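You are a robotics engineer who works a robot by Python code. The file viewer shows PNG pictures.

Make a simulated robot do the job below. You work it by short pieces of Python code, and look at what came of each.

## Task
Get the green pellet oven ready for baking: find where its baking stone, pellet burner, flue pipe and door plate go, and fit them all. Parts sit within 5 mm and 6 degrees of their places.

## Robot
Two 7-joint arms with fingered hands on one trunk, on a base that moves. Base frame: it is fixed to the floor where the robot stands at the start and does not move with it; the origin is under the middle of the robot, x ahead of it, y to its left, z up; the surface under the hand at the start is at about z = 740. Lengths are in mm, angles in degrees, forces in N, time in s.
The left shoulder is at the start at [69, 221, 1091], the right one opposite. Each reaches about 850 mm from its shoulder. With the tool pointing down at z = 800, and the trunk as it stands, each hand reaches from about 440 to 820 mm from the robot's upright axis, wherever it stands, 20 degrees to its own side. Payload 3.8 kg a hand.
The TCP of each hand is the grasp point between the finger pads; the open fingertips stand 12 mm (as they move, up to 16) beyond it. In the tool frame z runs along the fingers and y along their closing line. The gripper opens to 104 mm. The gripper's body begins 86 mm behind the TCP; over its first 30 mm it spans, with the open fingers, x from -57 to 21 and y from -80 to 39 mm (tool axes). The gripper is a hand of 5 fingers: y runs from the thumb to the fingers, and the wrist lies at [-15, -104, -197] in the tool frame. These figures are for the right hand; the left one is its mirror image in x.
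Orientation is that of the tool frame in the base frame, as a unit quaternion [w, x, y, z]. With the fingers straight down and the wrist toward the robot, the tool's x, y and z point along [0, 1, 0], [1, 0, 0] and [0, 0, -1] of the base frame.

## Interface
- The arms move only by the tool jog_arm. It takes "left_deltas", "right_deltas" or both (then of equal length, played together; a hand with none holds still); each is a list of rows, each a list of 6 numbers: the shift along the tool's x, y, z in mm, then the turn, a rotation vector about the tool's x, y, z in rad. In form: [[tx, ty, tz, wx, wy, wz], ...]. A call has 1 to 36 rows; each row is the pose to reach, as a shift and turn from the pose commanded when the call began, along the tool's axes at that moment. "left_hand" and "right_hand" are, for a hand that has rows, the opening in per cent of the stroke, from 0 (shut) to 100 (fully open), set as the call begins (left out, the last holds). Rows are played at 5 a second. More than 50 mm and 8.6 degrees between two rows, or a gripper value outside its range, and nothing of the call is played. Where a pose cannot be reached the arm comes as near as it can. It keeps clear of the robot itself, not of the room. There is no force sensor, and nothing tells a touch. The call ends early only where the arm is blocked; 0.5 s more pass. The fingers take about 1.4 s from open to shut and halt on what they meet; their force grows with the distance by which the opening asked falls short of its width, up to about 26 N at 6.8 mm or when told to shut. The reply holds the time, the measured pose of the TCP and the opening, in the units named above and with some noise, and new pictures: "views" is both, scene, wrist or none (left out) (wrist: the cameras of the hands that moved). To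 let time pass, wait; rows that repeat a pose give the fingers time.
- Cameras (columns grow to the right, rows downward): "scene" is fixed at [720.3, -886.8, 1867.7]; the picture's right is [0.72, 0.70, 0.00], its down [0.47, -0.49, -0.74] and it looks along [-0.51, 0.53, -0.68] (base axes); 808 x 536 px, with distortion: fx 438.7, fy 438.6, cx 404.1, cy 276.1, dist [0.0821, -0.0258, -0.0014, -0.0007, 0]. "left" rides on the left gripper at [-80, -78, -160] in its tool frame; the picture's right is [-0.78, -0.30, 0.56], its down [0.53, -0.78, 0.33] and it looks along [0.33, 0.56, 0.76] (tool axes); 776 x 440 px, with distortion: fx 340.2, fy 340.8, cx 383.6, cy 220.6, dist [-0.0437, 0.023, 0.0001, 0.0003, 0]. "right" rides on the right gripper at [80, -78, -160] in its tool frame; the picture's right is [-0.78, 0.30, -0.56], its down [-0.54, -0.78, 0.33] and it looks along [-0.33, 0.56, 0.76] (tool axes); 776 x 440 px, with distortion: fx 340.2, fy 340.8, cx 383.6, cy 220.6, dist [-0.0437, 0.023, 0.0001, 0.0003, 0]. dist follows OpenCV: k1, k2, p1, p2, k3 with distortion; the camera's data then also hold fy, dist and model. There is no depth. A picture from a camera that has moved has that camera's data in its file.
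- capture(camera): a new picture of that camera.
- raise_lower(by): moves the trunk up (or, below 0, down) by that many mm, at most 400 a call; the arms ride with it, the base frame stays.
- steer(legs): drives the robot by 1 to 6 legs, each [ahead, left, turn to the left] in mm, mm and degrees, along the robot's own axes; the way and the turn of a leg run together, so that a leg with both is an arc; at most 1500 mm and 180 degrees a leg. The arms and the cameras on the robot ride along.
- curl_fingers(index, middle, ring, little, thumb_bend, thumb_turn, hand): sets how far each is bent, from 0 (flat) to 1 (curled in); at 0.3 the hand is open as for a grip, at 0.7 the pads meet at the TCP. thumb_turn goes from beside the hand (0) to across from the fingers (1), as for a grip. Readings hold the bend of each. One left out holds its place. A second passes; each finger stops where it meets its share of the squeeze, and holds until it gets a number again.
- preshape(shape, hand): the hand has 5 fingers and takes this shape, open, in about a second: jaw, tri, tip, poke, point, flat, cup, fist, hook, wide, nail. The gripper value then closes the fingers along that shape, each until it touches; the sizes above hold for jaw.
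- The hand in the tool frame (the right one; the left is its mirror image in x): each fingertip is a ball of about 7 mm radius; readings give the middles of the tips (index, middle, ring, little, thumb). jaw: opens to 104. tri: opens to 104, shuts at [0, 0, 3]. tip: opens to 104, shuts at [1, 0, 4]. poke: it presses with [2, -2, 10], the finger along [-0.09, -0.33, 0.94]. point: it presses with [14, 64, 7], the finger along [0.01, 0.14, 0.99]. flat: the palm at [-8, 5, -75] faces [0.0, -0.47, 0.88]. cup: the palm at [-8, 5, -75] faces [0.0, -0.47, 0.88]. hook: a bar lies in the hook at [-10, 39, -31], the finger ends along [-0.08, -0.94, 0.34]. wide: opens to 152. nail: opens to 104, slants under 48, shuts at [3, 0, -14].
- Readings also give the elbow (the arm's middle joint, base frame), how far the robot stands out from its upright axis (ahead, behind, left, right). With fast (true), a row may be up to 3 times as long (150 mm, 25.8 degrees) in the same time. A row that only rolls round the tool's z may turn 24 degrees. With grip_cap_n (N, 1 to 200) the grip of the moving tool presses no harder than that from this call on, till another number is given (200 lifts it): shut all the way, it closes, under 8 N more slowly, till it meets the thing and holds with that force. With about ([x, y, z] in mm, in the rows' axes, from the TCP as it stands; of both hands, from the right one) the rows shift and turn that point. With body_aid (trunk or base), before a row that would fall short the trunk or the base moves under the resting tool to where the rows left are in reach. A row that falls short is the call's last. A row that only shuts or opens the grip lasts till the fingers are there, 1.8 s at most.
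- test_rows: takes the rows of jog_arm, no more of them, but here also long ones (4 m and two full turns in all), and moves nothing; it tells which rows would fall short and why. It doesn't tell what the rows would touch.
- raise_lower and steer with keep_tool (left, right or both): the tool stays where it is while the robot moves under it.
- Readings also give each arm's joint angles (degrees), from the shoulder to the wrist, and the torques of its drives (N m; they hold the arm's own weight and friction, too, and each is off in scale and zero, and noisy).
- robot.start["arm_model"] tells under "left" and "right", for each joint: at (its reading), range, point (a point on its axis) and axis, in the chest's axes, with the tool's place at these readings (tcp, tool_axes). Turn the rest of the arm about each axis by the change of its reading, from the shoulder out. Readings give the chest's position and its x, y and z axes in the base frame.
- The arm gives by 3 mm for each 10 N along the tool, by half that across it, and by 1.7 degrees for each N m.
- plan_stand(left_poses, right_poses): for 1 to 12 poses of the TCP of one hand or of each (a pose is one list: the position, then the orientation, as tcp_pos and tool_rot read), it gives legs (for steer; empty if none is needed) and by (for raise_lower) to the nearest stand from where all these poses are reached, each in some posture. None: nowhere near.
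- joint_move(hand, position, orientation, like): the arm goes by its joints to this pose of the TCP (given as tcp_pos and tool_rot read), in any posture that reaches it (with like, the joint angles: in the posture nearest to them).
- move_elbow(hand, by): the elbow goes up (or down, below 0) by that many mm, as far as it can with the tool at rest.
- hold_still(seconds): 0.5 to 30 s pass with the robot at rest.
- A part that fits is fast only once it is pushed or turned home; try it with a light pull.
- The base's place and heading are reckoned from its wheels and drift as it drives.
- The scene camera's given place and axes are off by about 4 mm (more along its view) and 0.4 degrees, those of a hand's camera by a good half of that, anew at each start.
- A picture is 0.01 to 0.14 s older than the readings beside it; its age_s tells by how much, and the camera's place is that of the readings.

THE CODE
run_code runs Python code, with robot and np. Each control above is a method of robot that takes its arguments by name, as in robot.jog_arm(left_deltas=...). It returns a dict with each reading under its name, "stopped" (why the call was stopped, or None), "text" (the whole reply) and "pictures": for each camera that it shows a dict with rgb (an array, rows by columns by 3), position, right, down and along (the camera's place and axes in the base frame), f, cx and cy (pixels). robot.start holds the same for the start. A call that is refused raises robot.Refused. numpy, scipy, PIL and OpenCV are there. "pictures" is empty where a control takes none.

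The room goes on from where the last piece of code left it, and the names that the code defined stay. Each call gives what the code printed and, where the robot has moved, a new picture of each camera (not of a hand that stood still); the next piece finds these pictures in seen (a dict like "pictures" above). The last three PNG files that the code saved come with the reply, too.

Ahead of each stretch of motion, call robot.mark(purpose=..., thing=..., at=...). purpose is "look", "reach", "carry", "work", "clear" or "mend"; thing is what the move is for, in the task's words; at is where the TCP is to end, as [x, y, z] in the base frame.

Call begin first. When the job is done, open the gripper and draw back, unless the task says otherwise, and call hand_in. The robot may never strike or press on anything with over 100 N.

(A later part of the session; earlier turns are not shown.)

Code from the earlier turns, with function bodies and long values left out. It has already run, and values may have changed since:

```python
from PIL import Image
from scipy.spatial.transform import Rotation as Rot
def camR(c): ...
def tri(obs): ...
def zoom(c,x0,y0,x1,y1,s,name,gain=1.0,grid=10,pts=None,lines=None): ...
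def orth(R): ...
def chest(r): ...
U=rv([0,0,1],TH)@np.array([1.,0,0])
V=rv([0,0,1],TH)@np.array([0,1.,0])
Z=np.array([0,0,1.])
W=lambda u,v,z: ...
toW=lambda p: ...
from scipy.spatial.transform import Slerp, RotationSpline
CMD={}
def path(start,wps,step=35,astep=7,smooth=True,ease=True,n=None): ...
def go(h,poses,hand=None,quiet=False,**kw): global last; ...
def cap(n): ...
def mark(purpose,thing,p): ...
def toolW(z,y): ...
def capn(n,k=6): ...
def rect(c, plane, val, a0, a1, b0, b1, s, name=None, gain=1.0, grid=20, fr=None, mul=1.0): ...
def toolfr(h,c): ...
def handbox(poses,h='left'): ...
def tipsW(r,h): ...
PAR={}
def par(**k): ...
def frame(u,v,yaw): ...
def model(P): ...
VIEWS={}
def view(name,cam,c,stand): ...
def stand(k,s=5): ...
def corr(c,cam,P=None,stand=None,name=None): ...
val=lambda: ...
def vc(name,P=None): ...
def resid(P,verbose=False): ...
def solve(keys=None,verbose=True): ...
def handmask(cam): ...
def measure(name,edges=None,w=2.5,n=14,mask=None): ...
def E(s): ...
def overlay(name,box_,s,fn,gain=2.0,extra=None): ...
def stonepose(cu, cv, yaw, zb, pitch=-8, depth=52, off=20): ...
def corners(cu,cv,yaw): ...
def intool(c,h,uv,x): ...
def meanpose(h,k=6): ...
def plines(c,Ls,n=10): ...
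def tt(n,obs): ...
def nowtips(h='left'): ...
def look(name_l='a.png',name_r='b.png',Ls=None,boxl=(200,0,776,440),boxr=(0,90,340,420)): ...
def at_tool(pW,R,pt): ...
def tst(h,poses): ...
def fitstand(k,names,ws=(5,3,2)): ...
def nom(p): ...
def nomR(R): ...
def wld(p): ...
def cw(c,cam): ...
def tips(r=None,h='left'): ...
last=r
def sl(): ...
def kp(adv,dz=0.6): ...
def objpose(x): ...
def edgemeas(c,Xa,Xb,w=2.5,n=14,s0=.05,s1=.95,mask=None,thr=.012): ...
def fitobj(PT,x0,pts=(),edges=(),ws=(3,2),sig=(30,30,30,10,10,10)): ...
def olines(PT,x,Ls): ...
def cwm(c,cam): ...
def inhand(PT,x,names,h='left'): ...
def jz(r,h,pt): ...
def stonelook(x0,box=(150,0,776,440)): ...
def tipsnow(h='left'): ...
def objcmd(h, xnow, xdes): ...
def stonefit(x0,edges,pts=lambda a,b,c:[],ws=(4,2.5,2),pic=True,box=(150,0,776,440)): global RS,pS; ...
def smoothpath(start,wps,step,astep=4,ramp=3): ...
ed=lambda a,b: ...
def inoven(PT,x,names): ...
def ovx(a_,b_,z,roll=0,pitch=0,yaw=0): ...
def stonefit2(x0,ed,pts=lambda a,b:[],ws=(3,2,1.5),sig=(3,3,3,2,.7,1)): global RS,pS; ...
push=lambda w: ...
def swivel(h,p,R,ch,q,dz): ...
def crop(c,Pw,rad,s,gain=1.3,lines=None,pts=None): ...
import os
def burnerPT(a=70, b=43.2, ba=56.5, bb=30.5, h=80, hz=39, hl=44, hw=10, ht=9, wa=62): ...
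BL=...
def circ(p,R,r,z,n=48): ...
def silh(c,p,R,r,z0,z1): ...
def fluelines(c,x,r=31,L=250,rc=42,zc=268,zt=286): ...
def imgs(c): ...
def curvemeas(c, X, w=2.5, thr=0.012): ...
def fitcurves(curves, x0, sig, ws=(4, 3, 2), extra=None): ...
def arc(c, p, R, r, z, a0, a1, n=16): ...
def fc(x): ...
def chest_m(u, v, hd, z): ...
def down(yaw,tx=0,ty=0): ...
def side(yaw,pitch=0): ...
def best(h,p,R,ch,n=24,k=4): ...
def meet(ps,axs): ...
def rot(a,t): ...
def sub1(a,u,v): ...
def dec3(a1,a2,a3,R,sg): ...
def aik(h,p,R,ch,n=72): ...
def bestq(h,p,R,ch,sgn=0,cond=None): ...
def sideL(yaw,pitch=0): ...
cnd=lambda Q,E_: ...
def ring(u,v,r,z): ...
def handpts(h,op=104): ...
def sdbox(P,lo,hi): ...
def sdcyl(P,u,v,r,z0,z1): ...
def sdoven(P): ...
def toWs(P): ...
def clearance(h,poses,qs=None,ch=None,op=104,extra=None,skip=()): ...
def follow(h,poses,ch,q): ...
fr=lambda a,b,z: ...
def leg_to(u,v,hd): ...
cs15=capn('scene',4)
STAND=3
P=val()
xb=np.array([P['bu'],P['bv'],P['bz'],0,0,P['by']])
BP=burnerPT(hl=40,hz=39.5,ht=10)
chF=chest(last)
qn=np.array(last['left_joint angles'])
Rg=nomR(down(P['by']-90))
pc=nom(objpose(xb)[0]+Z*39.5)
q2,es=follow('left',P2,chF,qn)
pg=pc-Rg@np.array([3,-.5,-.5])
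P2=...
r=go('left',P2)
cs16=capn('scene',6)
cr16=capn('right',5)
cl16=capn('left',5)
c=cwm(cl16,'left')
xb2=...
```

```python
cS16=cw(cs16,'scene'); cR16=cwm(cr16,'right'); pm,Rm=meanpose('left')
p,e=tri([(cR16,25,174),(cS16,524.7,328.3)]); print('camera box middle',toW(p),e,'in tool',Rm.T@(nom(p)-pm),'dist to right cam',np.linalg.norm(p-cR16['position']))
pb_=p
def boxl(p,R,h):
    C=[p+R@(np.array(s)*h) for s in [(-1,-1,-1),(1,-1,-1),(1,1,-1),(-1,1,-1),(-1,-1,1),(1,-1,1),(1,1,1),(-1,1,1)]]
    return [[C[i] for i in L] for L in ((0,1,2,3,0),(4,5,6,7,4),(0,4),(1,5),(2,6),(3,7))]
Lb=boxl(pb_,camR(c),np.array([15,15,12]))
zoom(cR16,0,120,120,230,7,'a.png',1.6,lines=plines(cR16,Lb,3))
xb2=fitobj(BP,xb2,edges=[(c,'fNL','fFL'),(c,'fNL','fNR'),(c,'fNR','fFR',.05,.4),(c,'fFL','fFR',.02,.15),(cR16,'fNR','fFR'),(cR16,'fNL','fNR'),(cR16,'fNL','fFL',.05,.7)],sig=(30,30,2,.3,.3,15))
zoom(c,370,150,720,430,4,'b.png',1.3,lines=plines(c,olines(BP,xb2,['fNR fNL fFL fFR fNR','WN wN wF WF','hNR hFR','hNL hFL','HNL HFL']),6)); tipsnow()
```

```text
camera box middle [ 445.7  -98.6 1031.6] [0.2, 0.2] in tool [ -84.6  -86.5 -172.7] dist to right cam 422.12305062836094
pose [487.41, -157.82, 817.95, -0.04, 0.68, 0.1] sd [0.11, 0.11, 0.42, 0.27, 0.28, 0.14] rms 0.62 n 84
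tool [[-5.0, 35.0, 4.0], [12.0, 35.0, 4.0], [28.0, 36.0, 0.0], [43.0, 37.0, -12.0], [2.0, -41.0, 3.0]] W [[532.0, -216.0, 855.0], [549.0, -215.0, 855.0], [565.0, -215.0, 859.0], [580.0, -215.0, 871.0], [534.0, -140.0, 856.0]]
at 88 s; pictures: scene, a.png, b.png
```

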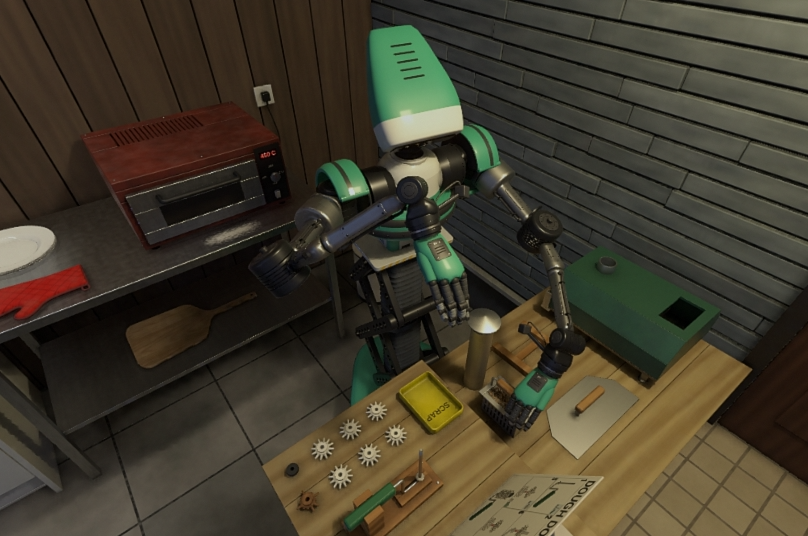

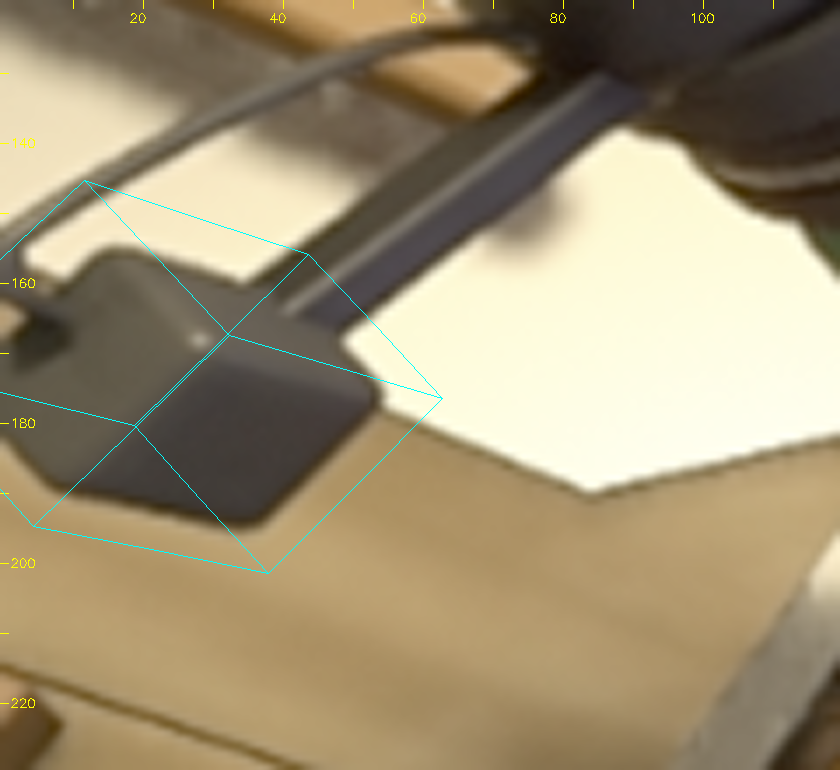

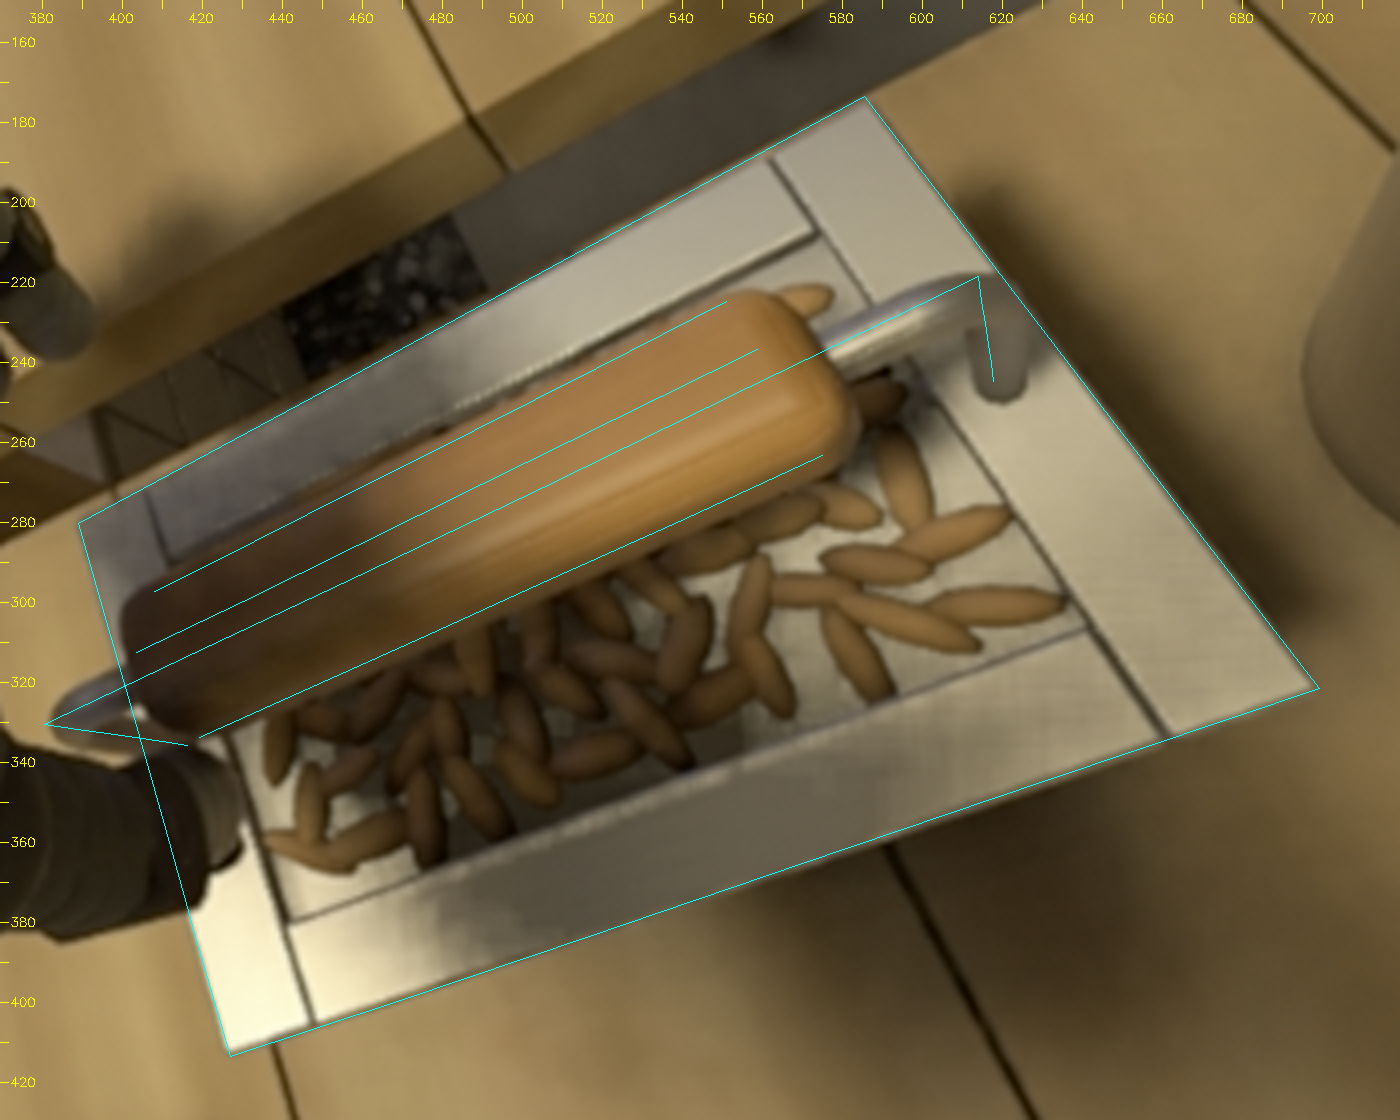

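```python
BP=burnerPT(a=69.5,b=42.7,hl=40,hz=39,ht=9,h=79.5)
xb2=fitobj(BP,xb2,edges=[(c,'fNL','fFL'),(c,'fNL','fNR'),(c,'fNR','fFR',.05,.4),(c,'fFL','fFR',.02,.15),(cR16,'fNR','fFR'),(cR16,'fNL','fNR'),(cR16,'fNL','fFL',.05,.7)],sig=(30,30,2,.1,.1,15))
Rg=nomR(down(xb2[5]-90)); pc=nom(objpose(xb2)[0]+Z*39); pg=pc-Rg@np.array([2.5,-1,-.5])
P3=path(CMD['left'],[(CMD['left'][0]+V*12-U*13,nomR(down(-88.5))),(pg,Rg)],step=22,n=4)
for p,R in P3: print(toW(p))
mark('mend','pellet burner',pg)
r=go('left',P3); tips(r); cl17=capn('left',4); c=cwm(cl17,'left')
zoom(c,250,100,650,440,3.5,'a.png',1.5,lines=plines(c,olines(BP,xb2,['fNR fNL fFL fFR fNR','WN wN wF WF','hNR hFR','hNL hFL']),6))
```

```text
pose [487.06, -157.74, 818.96, -0.06, 0.69, 0.13] sd [0.11, 0.12, 0.38, 0.1, 0.1, 0.15] rms 0.67 n 80
[ 530.4 -171.   859.2]
[ 510.6 -161.5  858.9]
[ 493.2 -158.6  857.9]
[ 485.5 -159.   857.5]
left t 89.0 stopped None tcpW [ 485.2 -158.9  858. ] err [-0.3  0.   0.5] angerr [0.2 0.  0.1] open 58.2
   q [67.9, 23.9, -83.0, 67.8, 97.8, -51.1, -49.8] tq [16.34, -0.2, 6.56, 3.04, 0.5, 0.43, 0.09] elbow [ 284.3  181.2 1132.7] out [591.0, 381.0, 384.0, 515.0]
open 58.2 [[-6.4, 35.2, 4.4], [11.5, 35.7, 4.6], [27.3, 37.5, 0.3], [41.5, 37.2, -12.0], [0.1, -36.6, 2.7]] [0.48, 0.48, 0.47, 0.48, 0.48, 1.0]
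[[ 478.1 -193.9  853.5]
 [ 496.  -194.3  853.3]
 [ 511.8 -196.1  857.5]
 [ 526.  -195.8  869.8]
 [ 484.2 -122.1  855.4]]
at 89 s; pictures: scene, left, a.png
```

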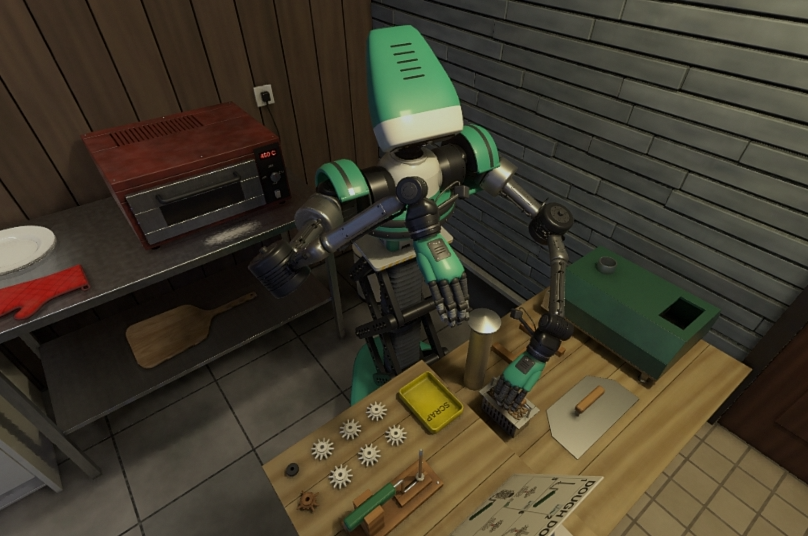

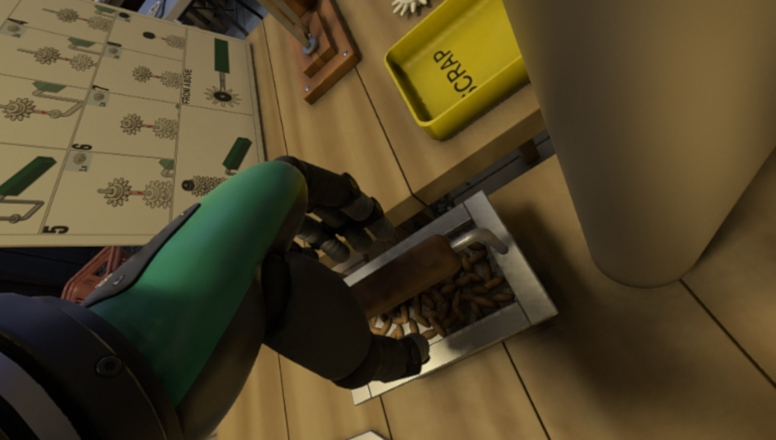

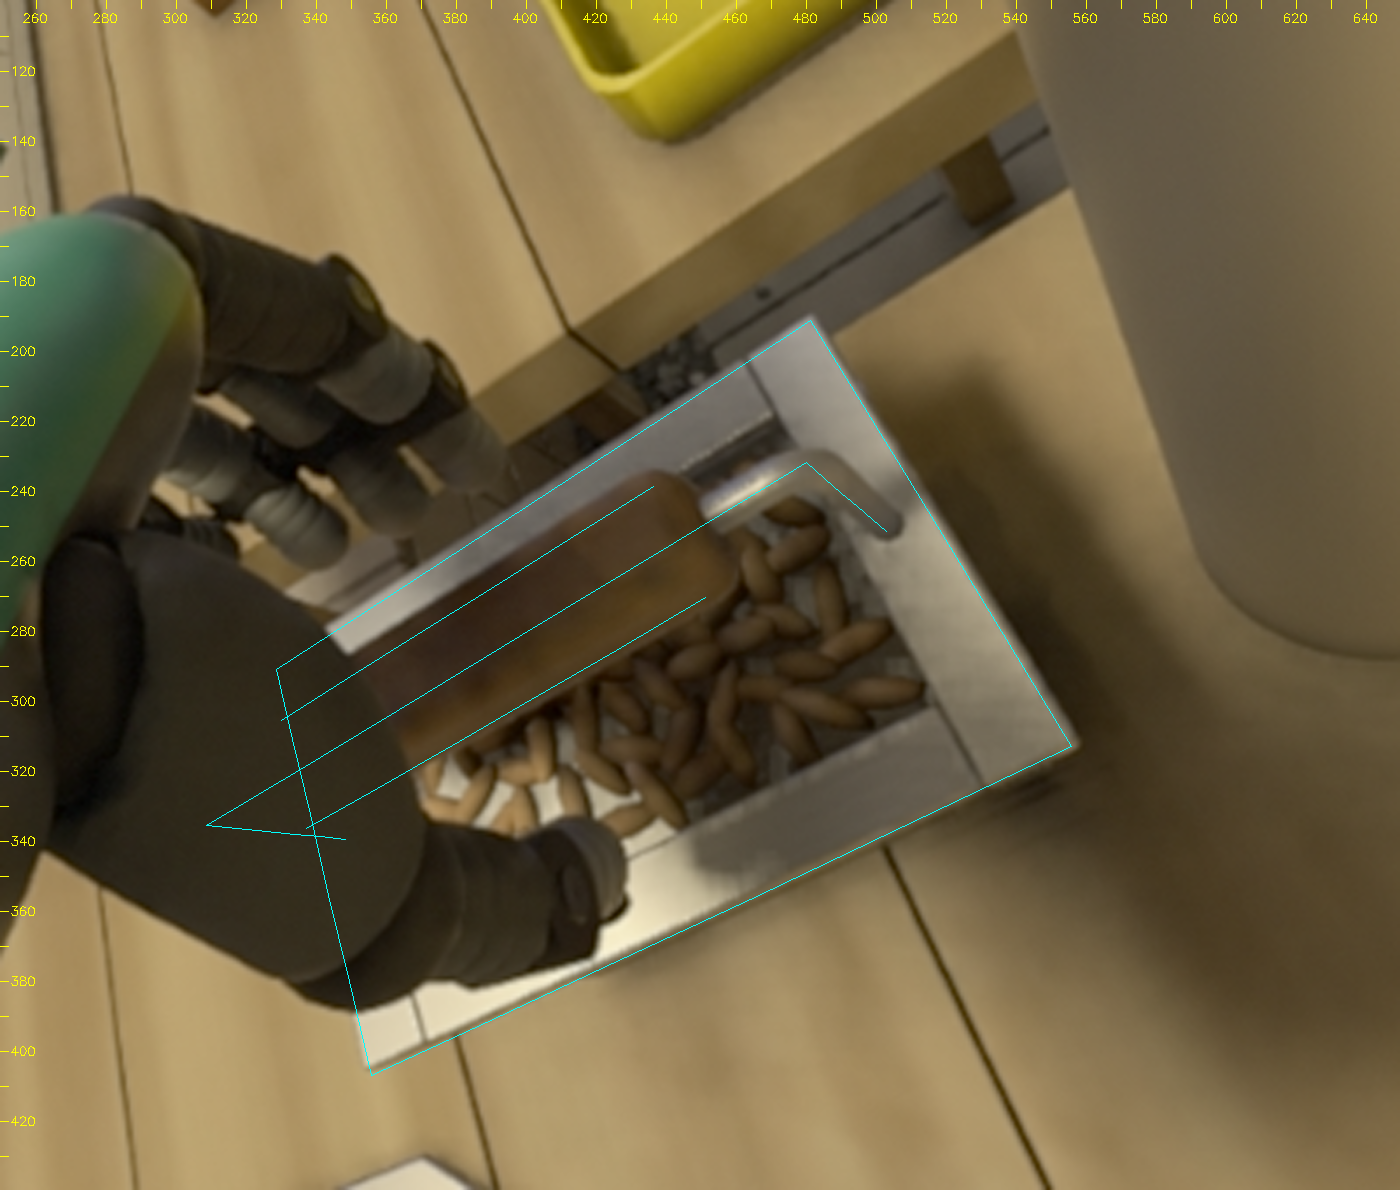

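```python
mark('reach','pellet burner',pg)
r=go('left',[CMD['left']],hand=0,grip_cap_n=200); tips(r); tipsnow(); cl18=capn('left',4); c=cwm(cl18,'left')
zoom(c,250,100,650,440,3.5,'a.png',1.5,lines=plines(c,olines(BP,xb2,['fNR fNL fFL fFR fNR','WN wN wF WF']),6))
```

```text
left t 91.9 stopped None tcpW [ 484.1 -160.   857.9] err [-1.4 -1.   0.4] angerr [ 0.2  0.1 -0.2] open 11.2
   q [67.9, 23.6, -82.9, 67.3, 98.0, -51.4, -50.1] tq [16.22, -0.5, 6.53, 2.77, 0.33, 0.8, 0.07] elbow [ 282.2  179.1 1133.8] out [591.0, 381.0, 383.0, 515.0]
open 11.2 [[-5.2, 13.3, 4.5], [11.9, 13.4, 2.9], [28.1, 12.3, -0.1], [43.3, 9.7, -12.6], [-0.8, -16.3, 2.2]] [0.65, 0.66, 0.67, 0.7, 0.63, 1.0]
[[ 477.9 -173.   853.4]
 [ 495.  -173.2  854.9]
 [ 511.2 -172.1  857.9]
 [ 526.4 -169.6  870.4]
 [ 482.3 -143.4  855.8]]
tool [[-4.0, 12.0, 4.0], [13.0, 12.0, 3.0], [29.0, 11.0, -0.0], [44.0, 9.0, -12.0], [0.0, -17.0, 3.0]] W [[479.0, -172.0, 854.0], [496.0, -172.0, 855.0], [512.0, -171.0, 858.0], [527.0, -169.0, 870.0], [483.0, -143.0, 855.0]]
at 92 s; pictures: scene, left, a.png
```

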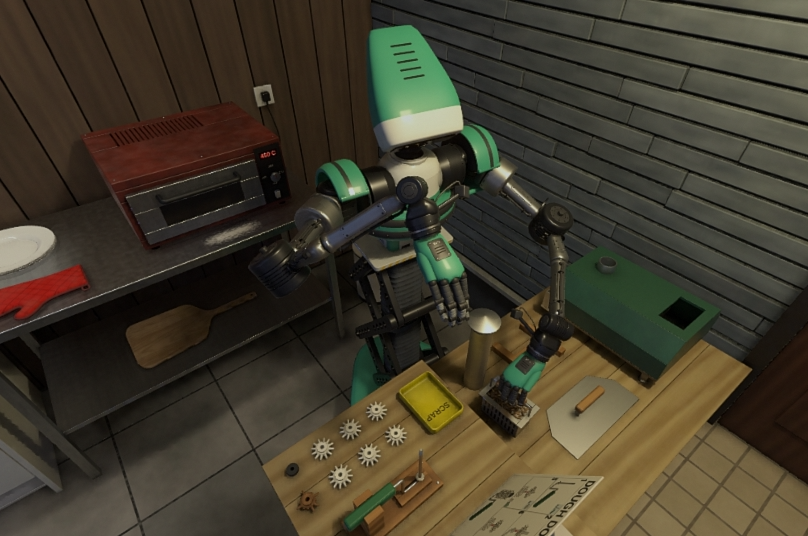

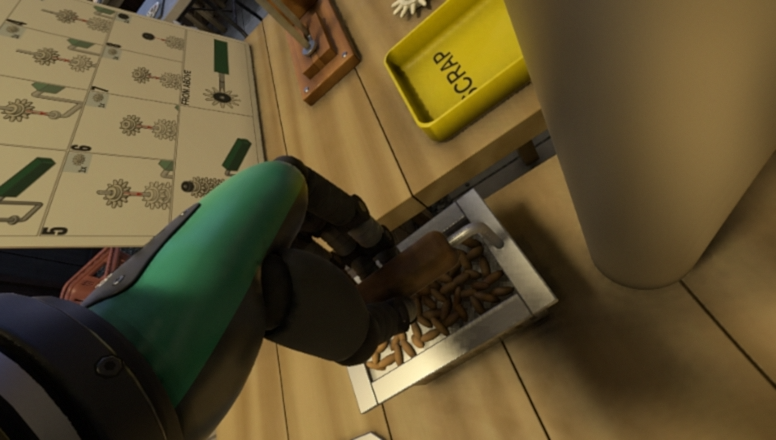

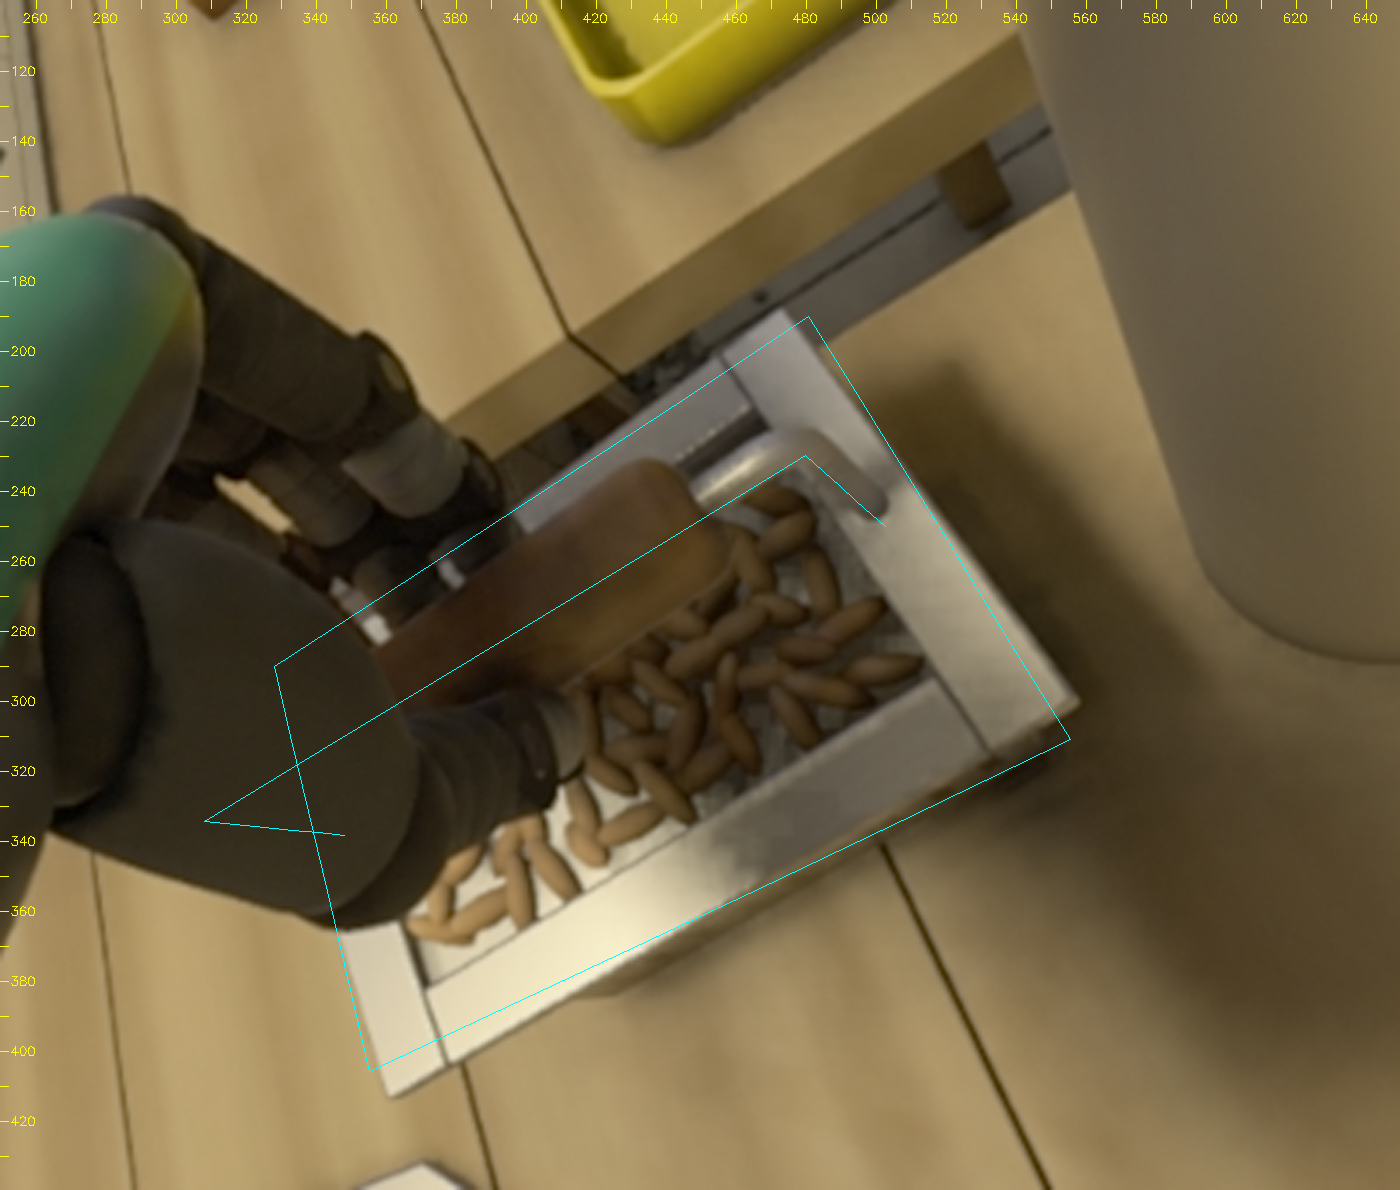

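```python
cR18=cwm(capn('right',4),'right')
xb3=fitobj(BP,xb2+[0,0,0,0,0,4],pts=[(c,'fNR',473.5,187.5),(c,'fNL',558,300.5),(c,'fFL',361,413.5)],edges=[(c,'fNL','fFL'),(c,'fNL','fNR'),(c,'fNR','fFR',.03,.4),(c,'fFL','fFR',.02,.25),(cR18,'fNR','fFR',.05,.4),(cR18,'fNL','fNR',.5,.95)],sig=(10,10,1,1,1,15))
tB,RB=inhand(BP,xb3,['c','b'])
P=val(); hc=(P['h0']+P['h1'])/2
xH=ovx(hc,0,P['zr']+79.5+14,yaw=90); pH,RH=objcmd('left',xb3,xH); print(toW(pH),toW(RH[:,1]),toW(RH[:,2]))
p0=CMD['left'][0]; R0=CMD['left'][1]; sl=Slerp([0,1],Rot.from_matrix([R0,RH])); Rs=lambda s:sl(s).as_matrix()
wps=[(p0+Z*22+U*3+V*2,R0),(p0+Z*85+U*28+V*22,Rs(.04)),(W(560,-10,1035),Rs(.3)),(W(605,160,1088),Rs(.65)),(pH-V*60+Z*20-U*3,Rs(.95)),(pH,RH)]
P4=smoothpath(CMD['left'],wps,step=33,astep=6,ramp=3)
q4_,es=follow('left',P4,chest(last),np.array(last['left_joint angles']))
load=np.array([np.r_[tB+RB@np.array(BP[k]),1] for k in BP if k[0] in 'fb'])
print(len(P4),es.max(),q4_[::4],clearance('left',P4[2:],q4_[2:],chest(last),op=20,extra=load,skip=('burner',)),tst('left',P4))
```

```text
pose [486.59, -157.58, 819.32, -1.1, -0.88, 4.91] sd [0.12, 0.18, 0.33, 0.62, 0.5, 0.19] rms 0.52 n 77
c [ 3.  -3.1 -0.5]
b [  5.7  -0.6 118. ]
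[ 635.9  372.9 1062.1] [ 1.  -0.1 -0. ] [-0. -0. -1.]
24 0.019171448708892938 [[ 68.2  24.2 -82.7  68.   98.1 -51.6 -50. ]
 [ 76.2  29.4 -79.8  71.9 100.  -58.2 -43.1]
 [ 82.   43.6 -77.6  79.3  99.  -60.4 -29.8]
 [ 86.5  54.6 -76.4  79.   96.6 -62.6 -18.9]
 [ 88.7  61.5 -77.1  72.8  91.1 -62.3  -8.2]
 [ 89.1  62.5 -77.6  57.3  88.5 -60.9  -6.6]] {'table': (40, 0, 'load5'), 'bench': (51, 0, 'load1'), 'card': (96, 0, 'hand11'), 'oven': (12, 21, 'load5'), 'flue': (29, 0, 'hand18'), 'rest': (103, 0, 'load5'), 'door': (38, 0, 'load7')} every row is in reach
at 92 s; pictures: scene
```

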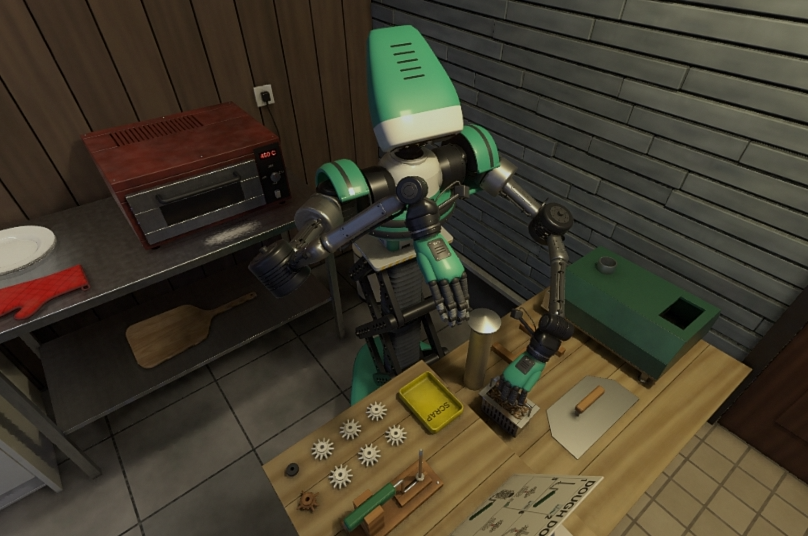

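```python
wps[-1]=(pH+Z*5,RH); wps[-2]=(pH-V*60+Z*24-U*3,Rs(.95))
P4=smoothpath(CMD['left'],wps,step=33,astep=6,ramp=3)
mark('carry','pellet burner',pH-Z*93)
r=go('left',P4); tips(r); cl19=capn('left',5); cs19=capn('scene',6); c=cwm(cl19,'left')
zoom(cl19,300,100,776,440,3,'a.png',1.6); zoom(cs19,610,220,750,360,8,'b.png',1.5)
```

```text
left t 97.9 stopped None tcpW [ 633.8  372.4 1068.4] err [-2.  -0.5  1.3] angerr [ 0.  -0.1  0.2] open 9.2
   q [88.1, 62.4, -76.1, 50.9, 89.5, -60.4, -10.9] tq [17.19, 2.06, 7.51, 1.96, 0.31, 1.19, 0.11] elbow [ 208.9  344.8 1238.7] out [655.0, 381.0, 616.0, 514.0]
open 9.2 [[-11.1, 11.2, 3.8], [11.2, 13.1, 4.4], [28.6, 13.5, 0.1], [41.0, 8.5, -11.9], [0.1, -16.7, 2.3]] [0.66, 0.65, 0.66, 0.7, 0.63, 1.0]
[[ 643.4  360.4 1064.6]
 [ 647.3  382.4 1063.6]
 [ 649.3  399.8 1067.6]
 [ 645.6  412.7 1079.5]
 [ 616.7  374.  1066.4]]
at 98 s; pictures: scene, left, a.png, b.png
```

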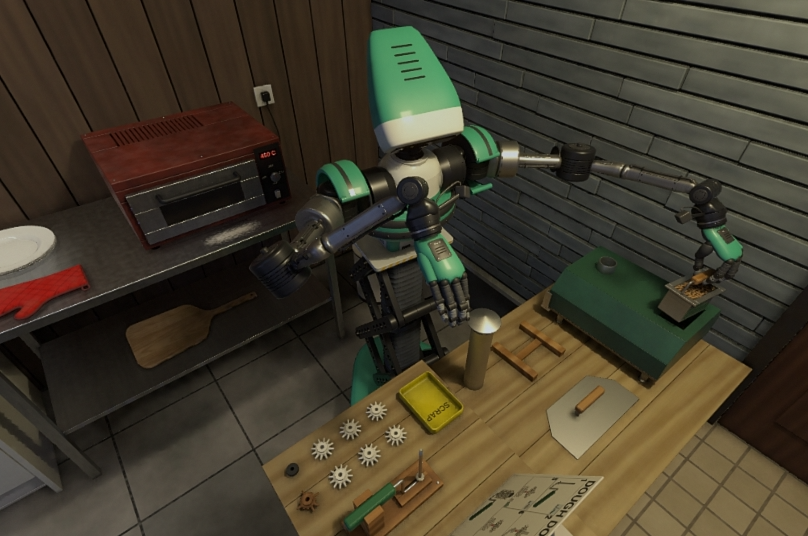

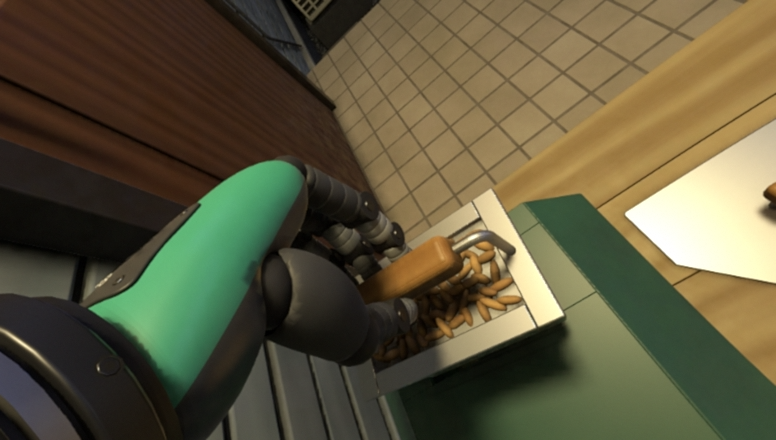

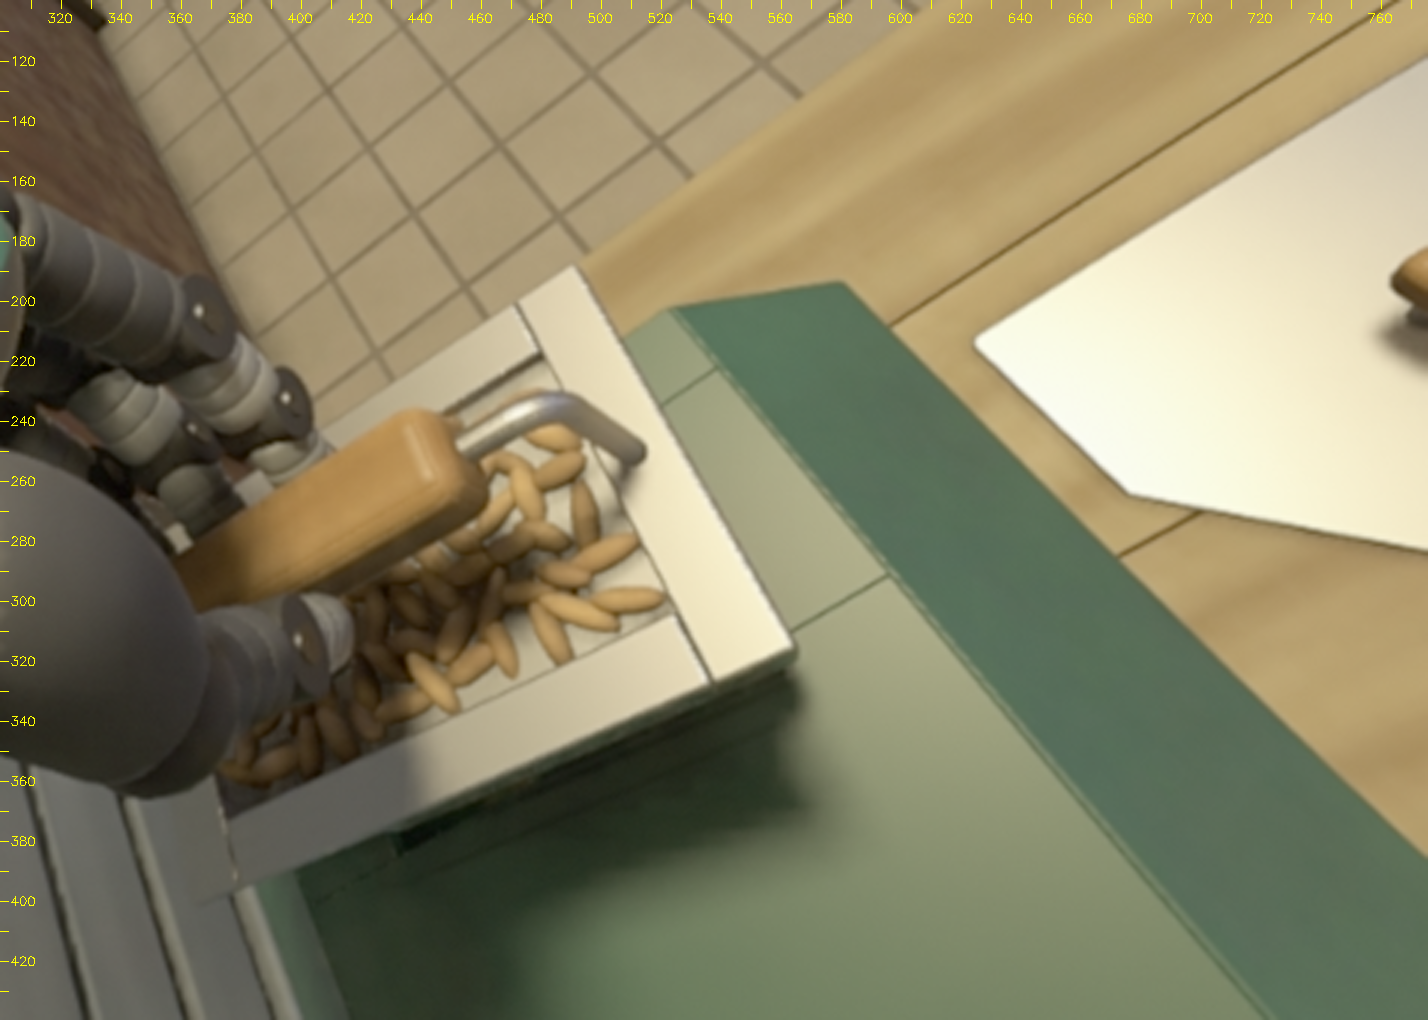

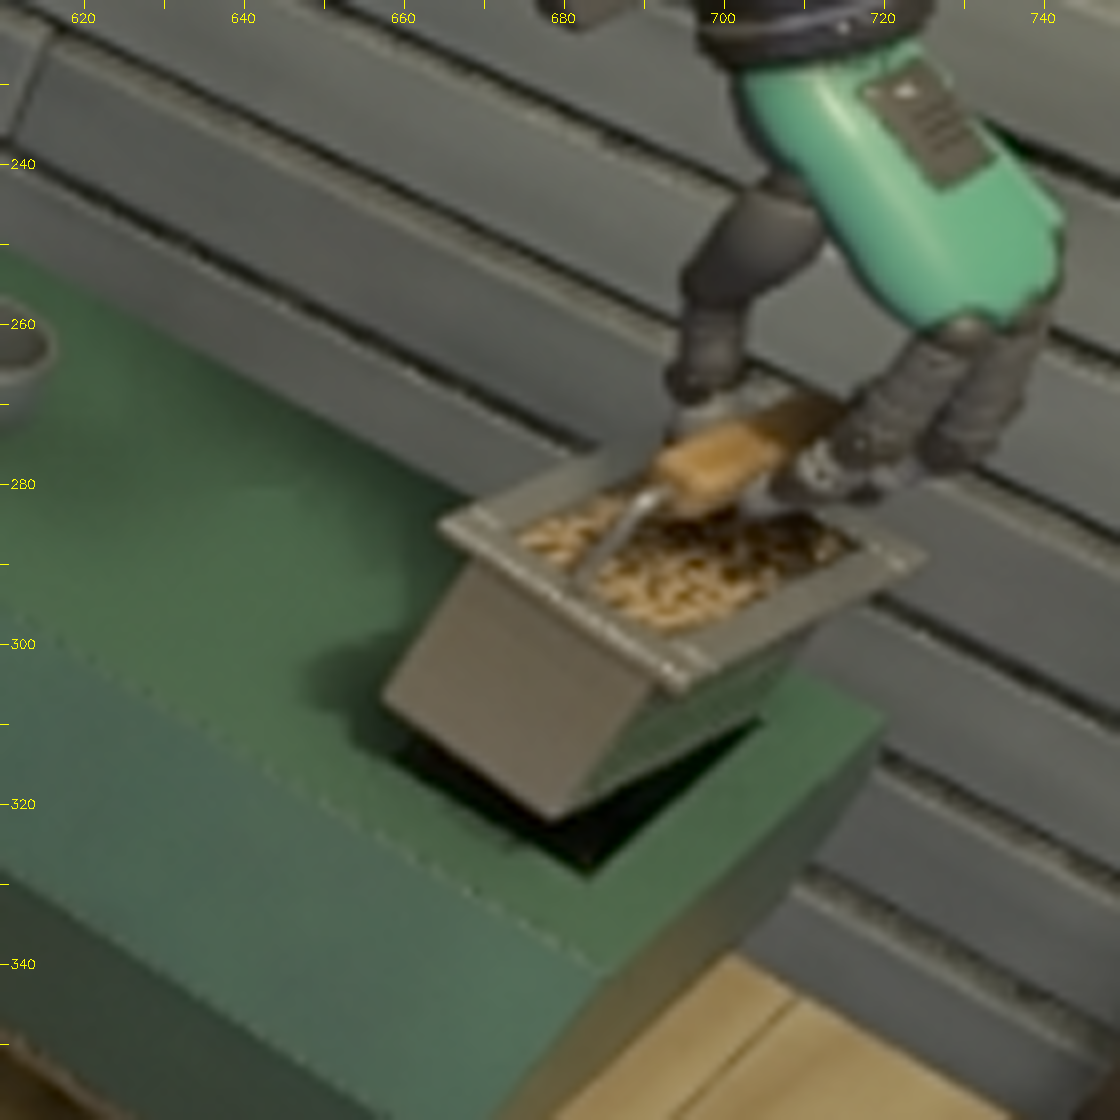

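```python
view('l19','left',cl19,3); VIEWS['l19']['edges']=E('roofBR-eaveBR eaveBR-eaveFR-.02-.6 roofBR-roofFR-.02-.55 roofBR-roofBL-.01-.08 dBL-dBR-.02-.4 dBL-dEL dEL-dTL')
keys=[f'l19_{a}{i}' for a in 'tr' for i in range(3)]
for w in (4,3,2): measure('l19',w=w); solve(keys,verbose=False)
print({k:round(PAR[k][0],2) for k in keys})
c=vc('l19'); c['mask']=handmask('left'); cS19=cw(cs19,'scene')
xb4=fitobj(BP,xH+[0,0,5,0,0,0],pts=[(c,'fNR',492,187.5),(c,'fNL',565,316.5),(c,'WN',511,250.5),(cS19,'fNL',664.5,284.8),(cS19,'fNR',694.8,305),(cS19,'fFR',725.5,289),(cS19,'bNL',657.5,307),(cS19,'bNR',678.5,322)],
  edges=[(c,'fNL','fFL',.03,.8),(c,'fNL','fNR'),(c,'fNR','fFR',.03,.4),(cS19,'bNL','bNR'),(cS19,'bNR','bFR',.05,.7),(cS19,'bNL','tNL',.05,.7),(cS19,'fNL','fFL',.05,.5)],ws=(2,1.5),sig=(20,20,20,15,15,15))
inoven(BP,xb4,['o','bNL','bNR','bFL','bFR']); print('hatch',P['h0'],P['h1'],P['hw']); inhand(BP,xb4,['c'])
M=model(val()); OL=[[M[k] for k in s.split()] for s in ['hFL hFR hBR hBL hFL','roofFR roofBR roofBL roofFL','roofBR eaveBR eaveFR']]
zoom(c,330,150,700,440,4,'a.png',1.6,lines=plines(c,olines(BP,xb4,['fNR fNL fFL fFR fNR','WN wN wF WF','hNR hFR','hNL hFL'])+OL,6))
zoom(cS19,640,250,740,350,10,'b.png',1.5,lines=plines(cS19,olines(BP,xb4,BL[:7])+OL,3))
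```

```text
{'l19_t0': 0.53, 'l19_t1': -0.73, 'l19_t2': -0.08, 'l19_r0': 0.01, 'l19_r1': -0.05, 'l19_r2': -0.01}
pose [629.96, 369.95, 1027.56, 1.34, 6.77, 82.36] sd [0.18, 0.15, 0.47, 0.31, 0.58, 0.2] rms 0.56 n 115
o [ 317.6   -4.6 1027.6]
bNL [277.3 -65.5 956. ]
bNR [337.8 -73.3 954.6]
bFL [291.3  45.8 942.7]
bFR [351.8  38.1 941.3]
hatch 287.0623668884124 355.40074489127545 59.87870732750103
c [ 2.5 -2.7  2.2]
at 98 s; pictures: a.png, b.png
```

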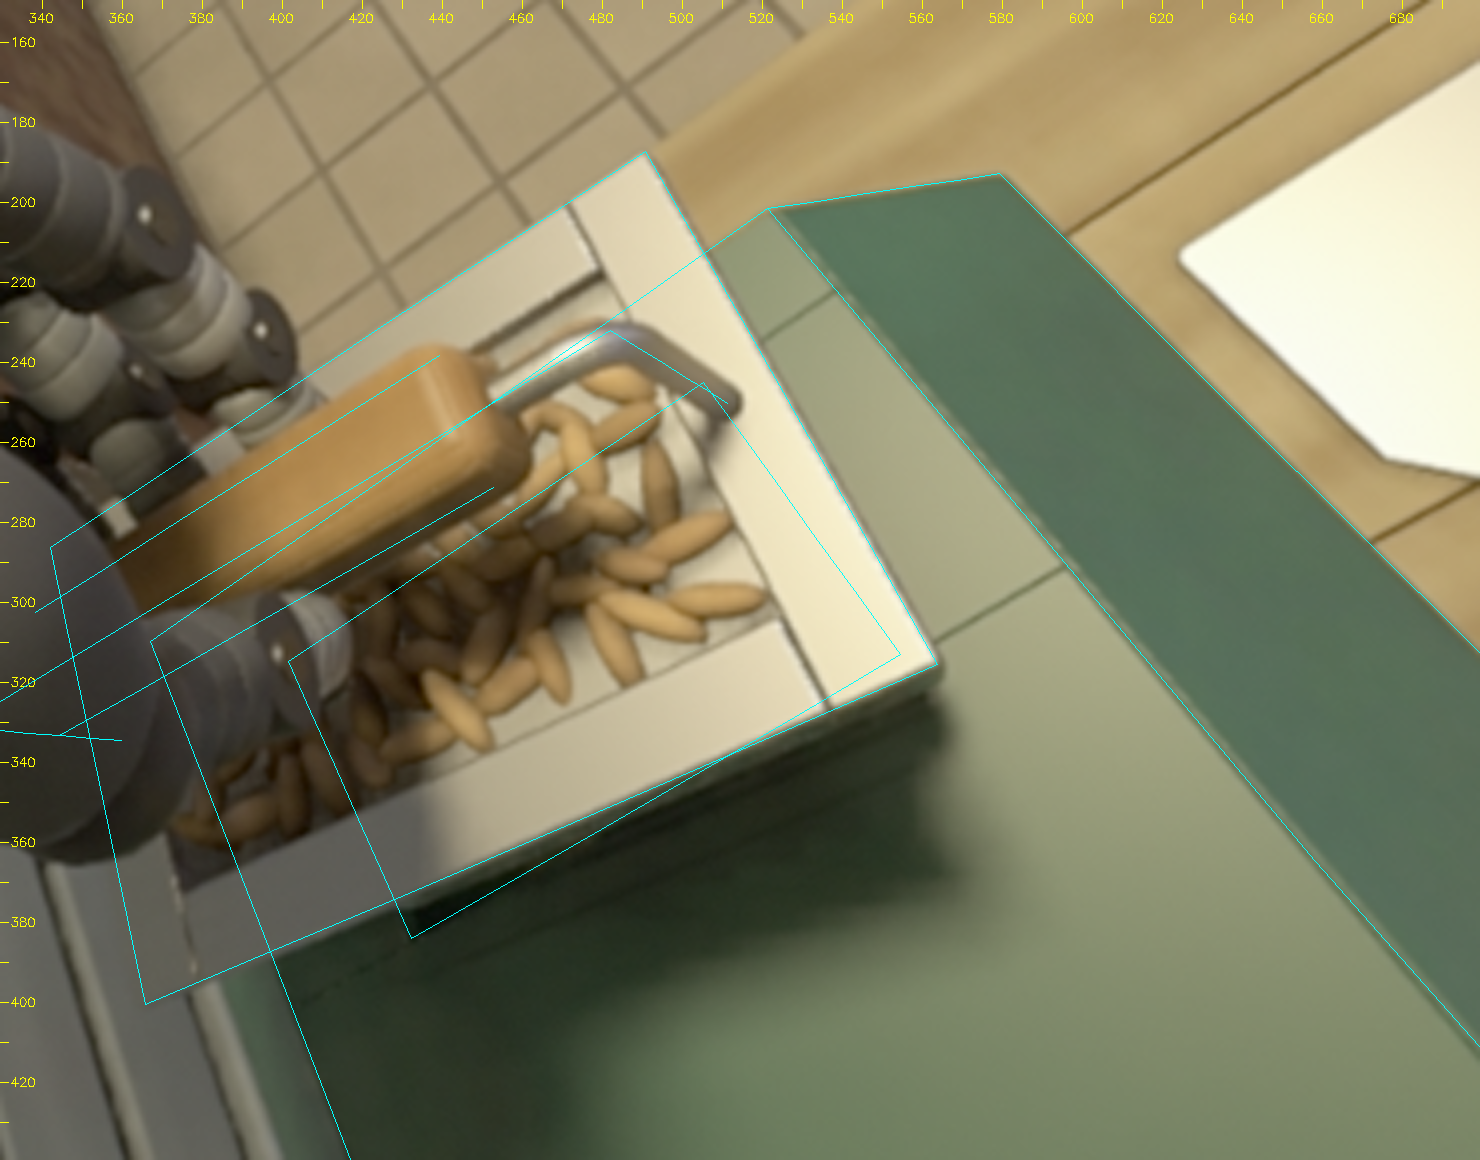

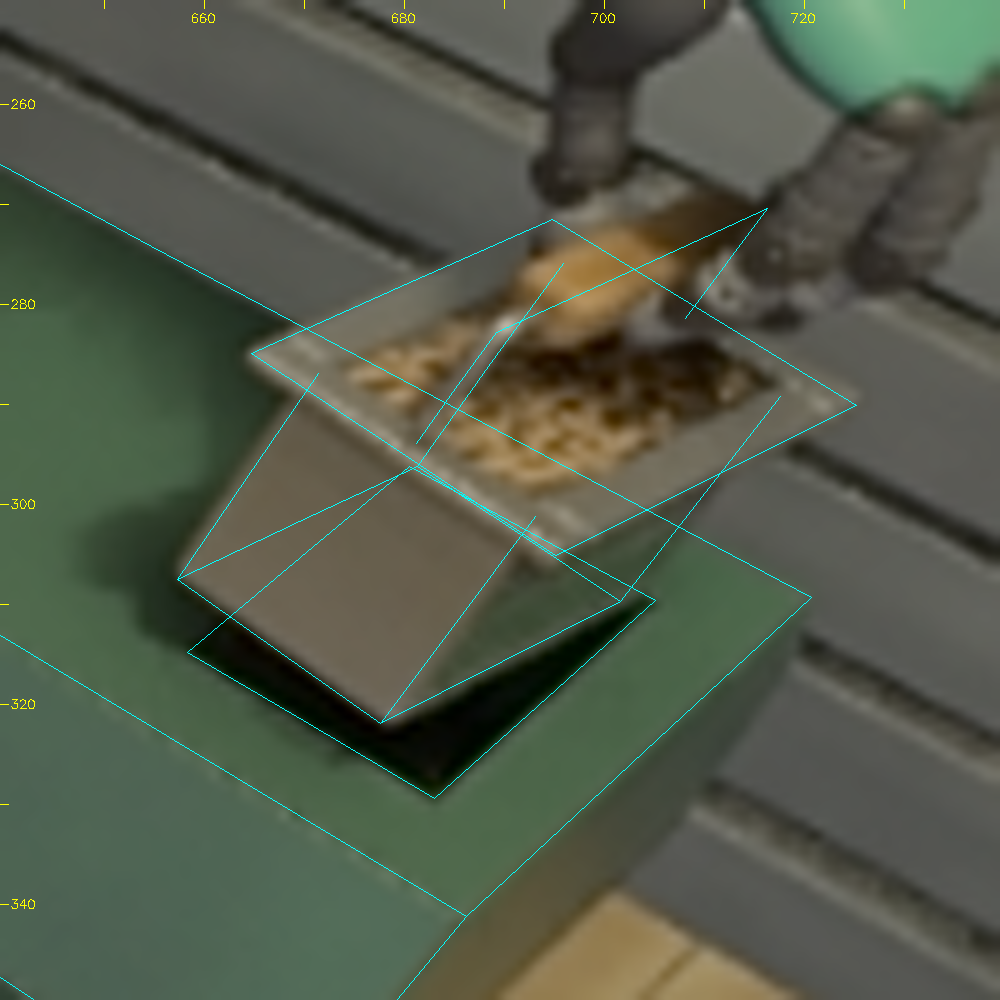

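```python
xH=ovx(hc,0,P['zr']+79.5+6,yaw=90); pH,RH=objcmd('left',xb4,xH); print(toW(pH))
P5=path(CMD['left'],[(pH,RH)],step=12,astep=4,n=4)
r=go('left',P5); tips(r); cl20=capn('left',5); cs20=capn('scene',8)
def viewfit(name,cl,edges,ws=(4,3,2),cam='left'):
    view(name,cam,cl,STAND); VIEWS[name]['edges']=E(edges); keys=[f'{name}_{a}{i}' for a in 'tr' for i in range(3)]
    for w in ws: measure(name,w=w); solve(keys,verbose=False)
    print({k:round(PAR[k][0],2) for k in keys}); c=vc(name); c['mask']=handmask(cam); return c
c=viewfit('l20',cl20,'roofBR-eaveBR eaveBR-eaveFR-.02-.6 roofBR-roofFR-.02-.55 dBL-dBR-.02-.4 dBL-dEL dEL-dTL'); cS20=cw(cs20,'scene')
zoom(c,330,150,700,440,4,'a.png',1.6,lines=plines(c,olines(BP,xH,['fNR fNL fFL fFR fNR','WN wN wF WF'])+OL,6))
zoom(cS20,640,250,740,350,10,'b.png',1.5,lines=plines(cS20,olines(BP,xH,['fNR fNL fFL fFR fNR','tNL bNL bNR bFR tFR','bNR tNR'])+OL[1:],3))
```

```text
[ 638.1  373.5 1055.8]
left t 99.1 stopped None tcpW [ 636.6  372.9 1056.5] err [-1.6 -0.6  0.7] angerr [-0.2  0.2 -0.2] open 9.9
   q [89.3, 65.0, -82.6, 60.7, 77.3, -55.9, 6.0] tq [16.28, 1.55, 8.29, 1.51, -0.12, 1.31, 0.02] elbow [ 198.3  354.6 1244.8] out [656.0, 381.0, 611.0, 514.0]
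open 9.9 [[-6.6, 13.1, 4.3], [11.2, 13.1, 4.4], [27.1, 12.3, -1.1], [41.0, 8.5, -11.9], [0.6, -15.7, 3.0]] [0.66, 0.65, 0.67, 0.7, 0.64, 1.0]
[[ 649.4  367.3 1051.7]
 [ 648.8  385.  1053.3]
 [ 647.5  400.3 1060.3]
 [ 643.2  412.9 1072.4]
 [ 620.4  373.4 1053.5]]
{'l20_t0': 0.52, 'l20_t1': -0.19, 'l20_t2': -0.02, 'l20_r0': -0.05, 'l20_r1': -0.02, 'l20_r2': 0.04}
at 99 s; pictures: scene, left, a.png, b.png
```

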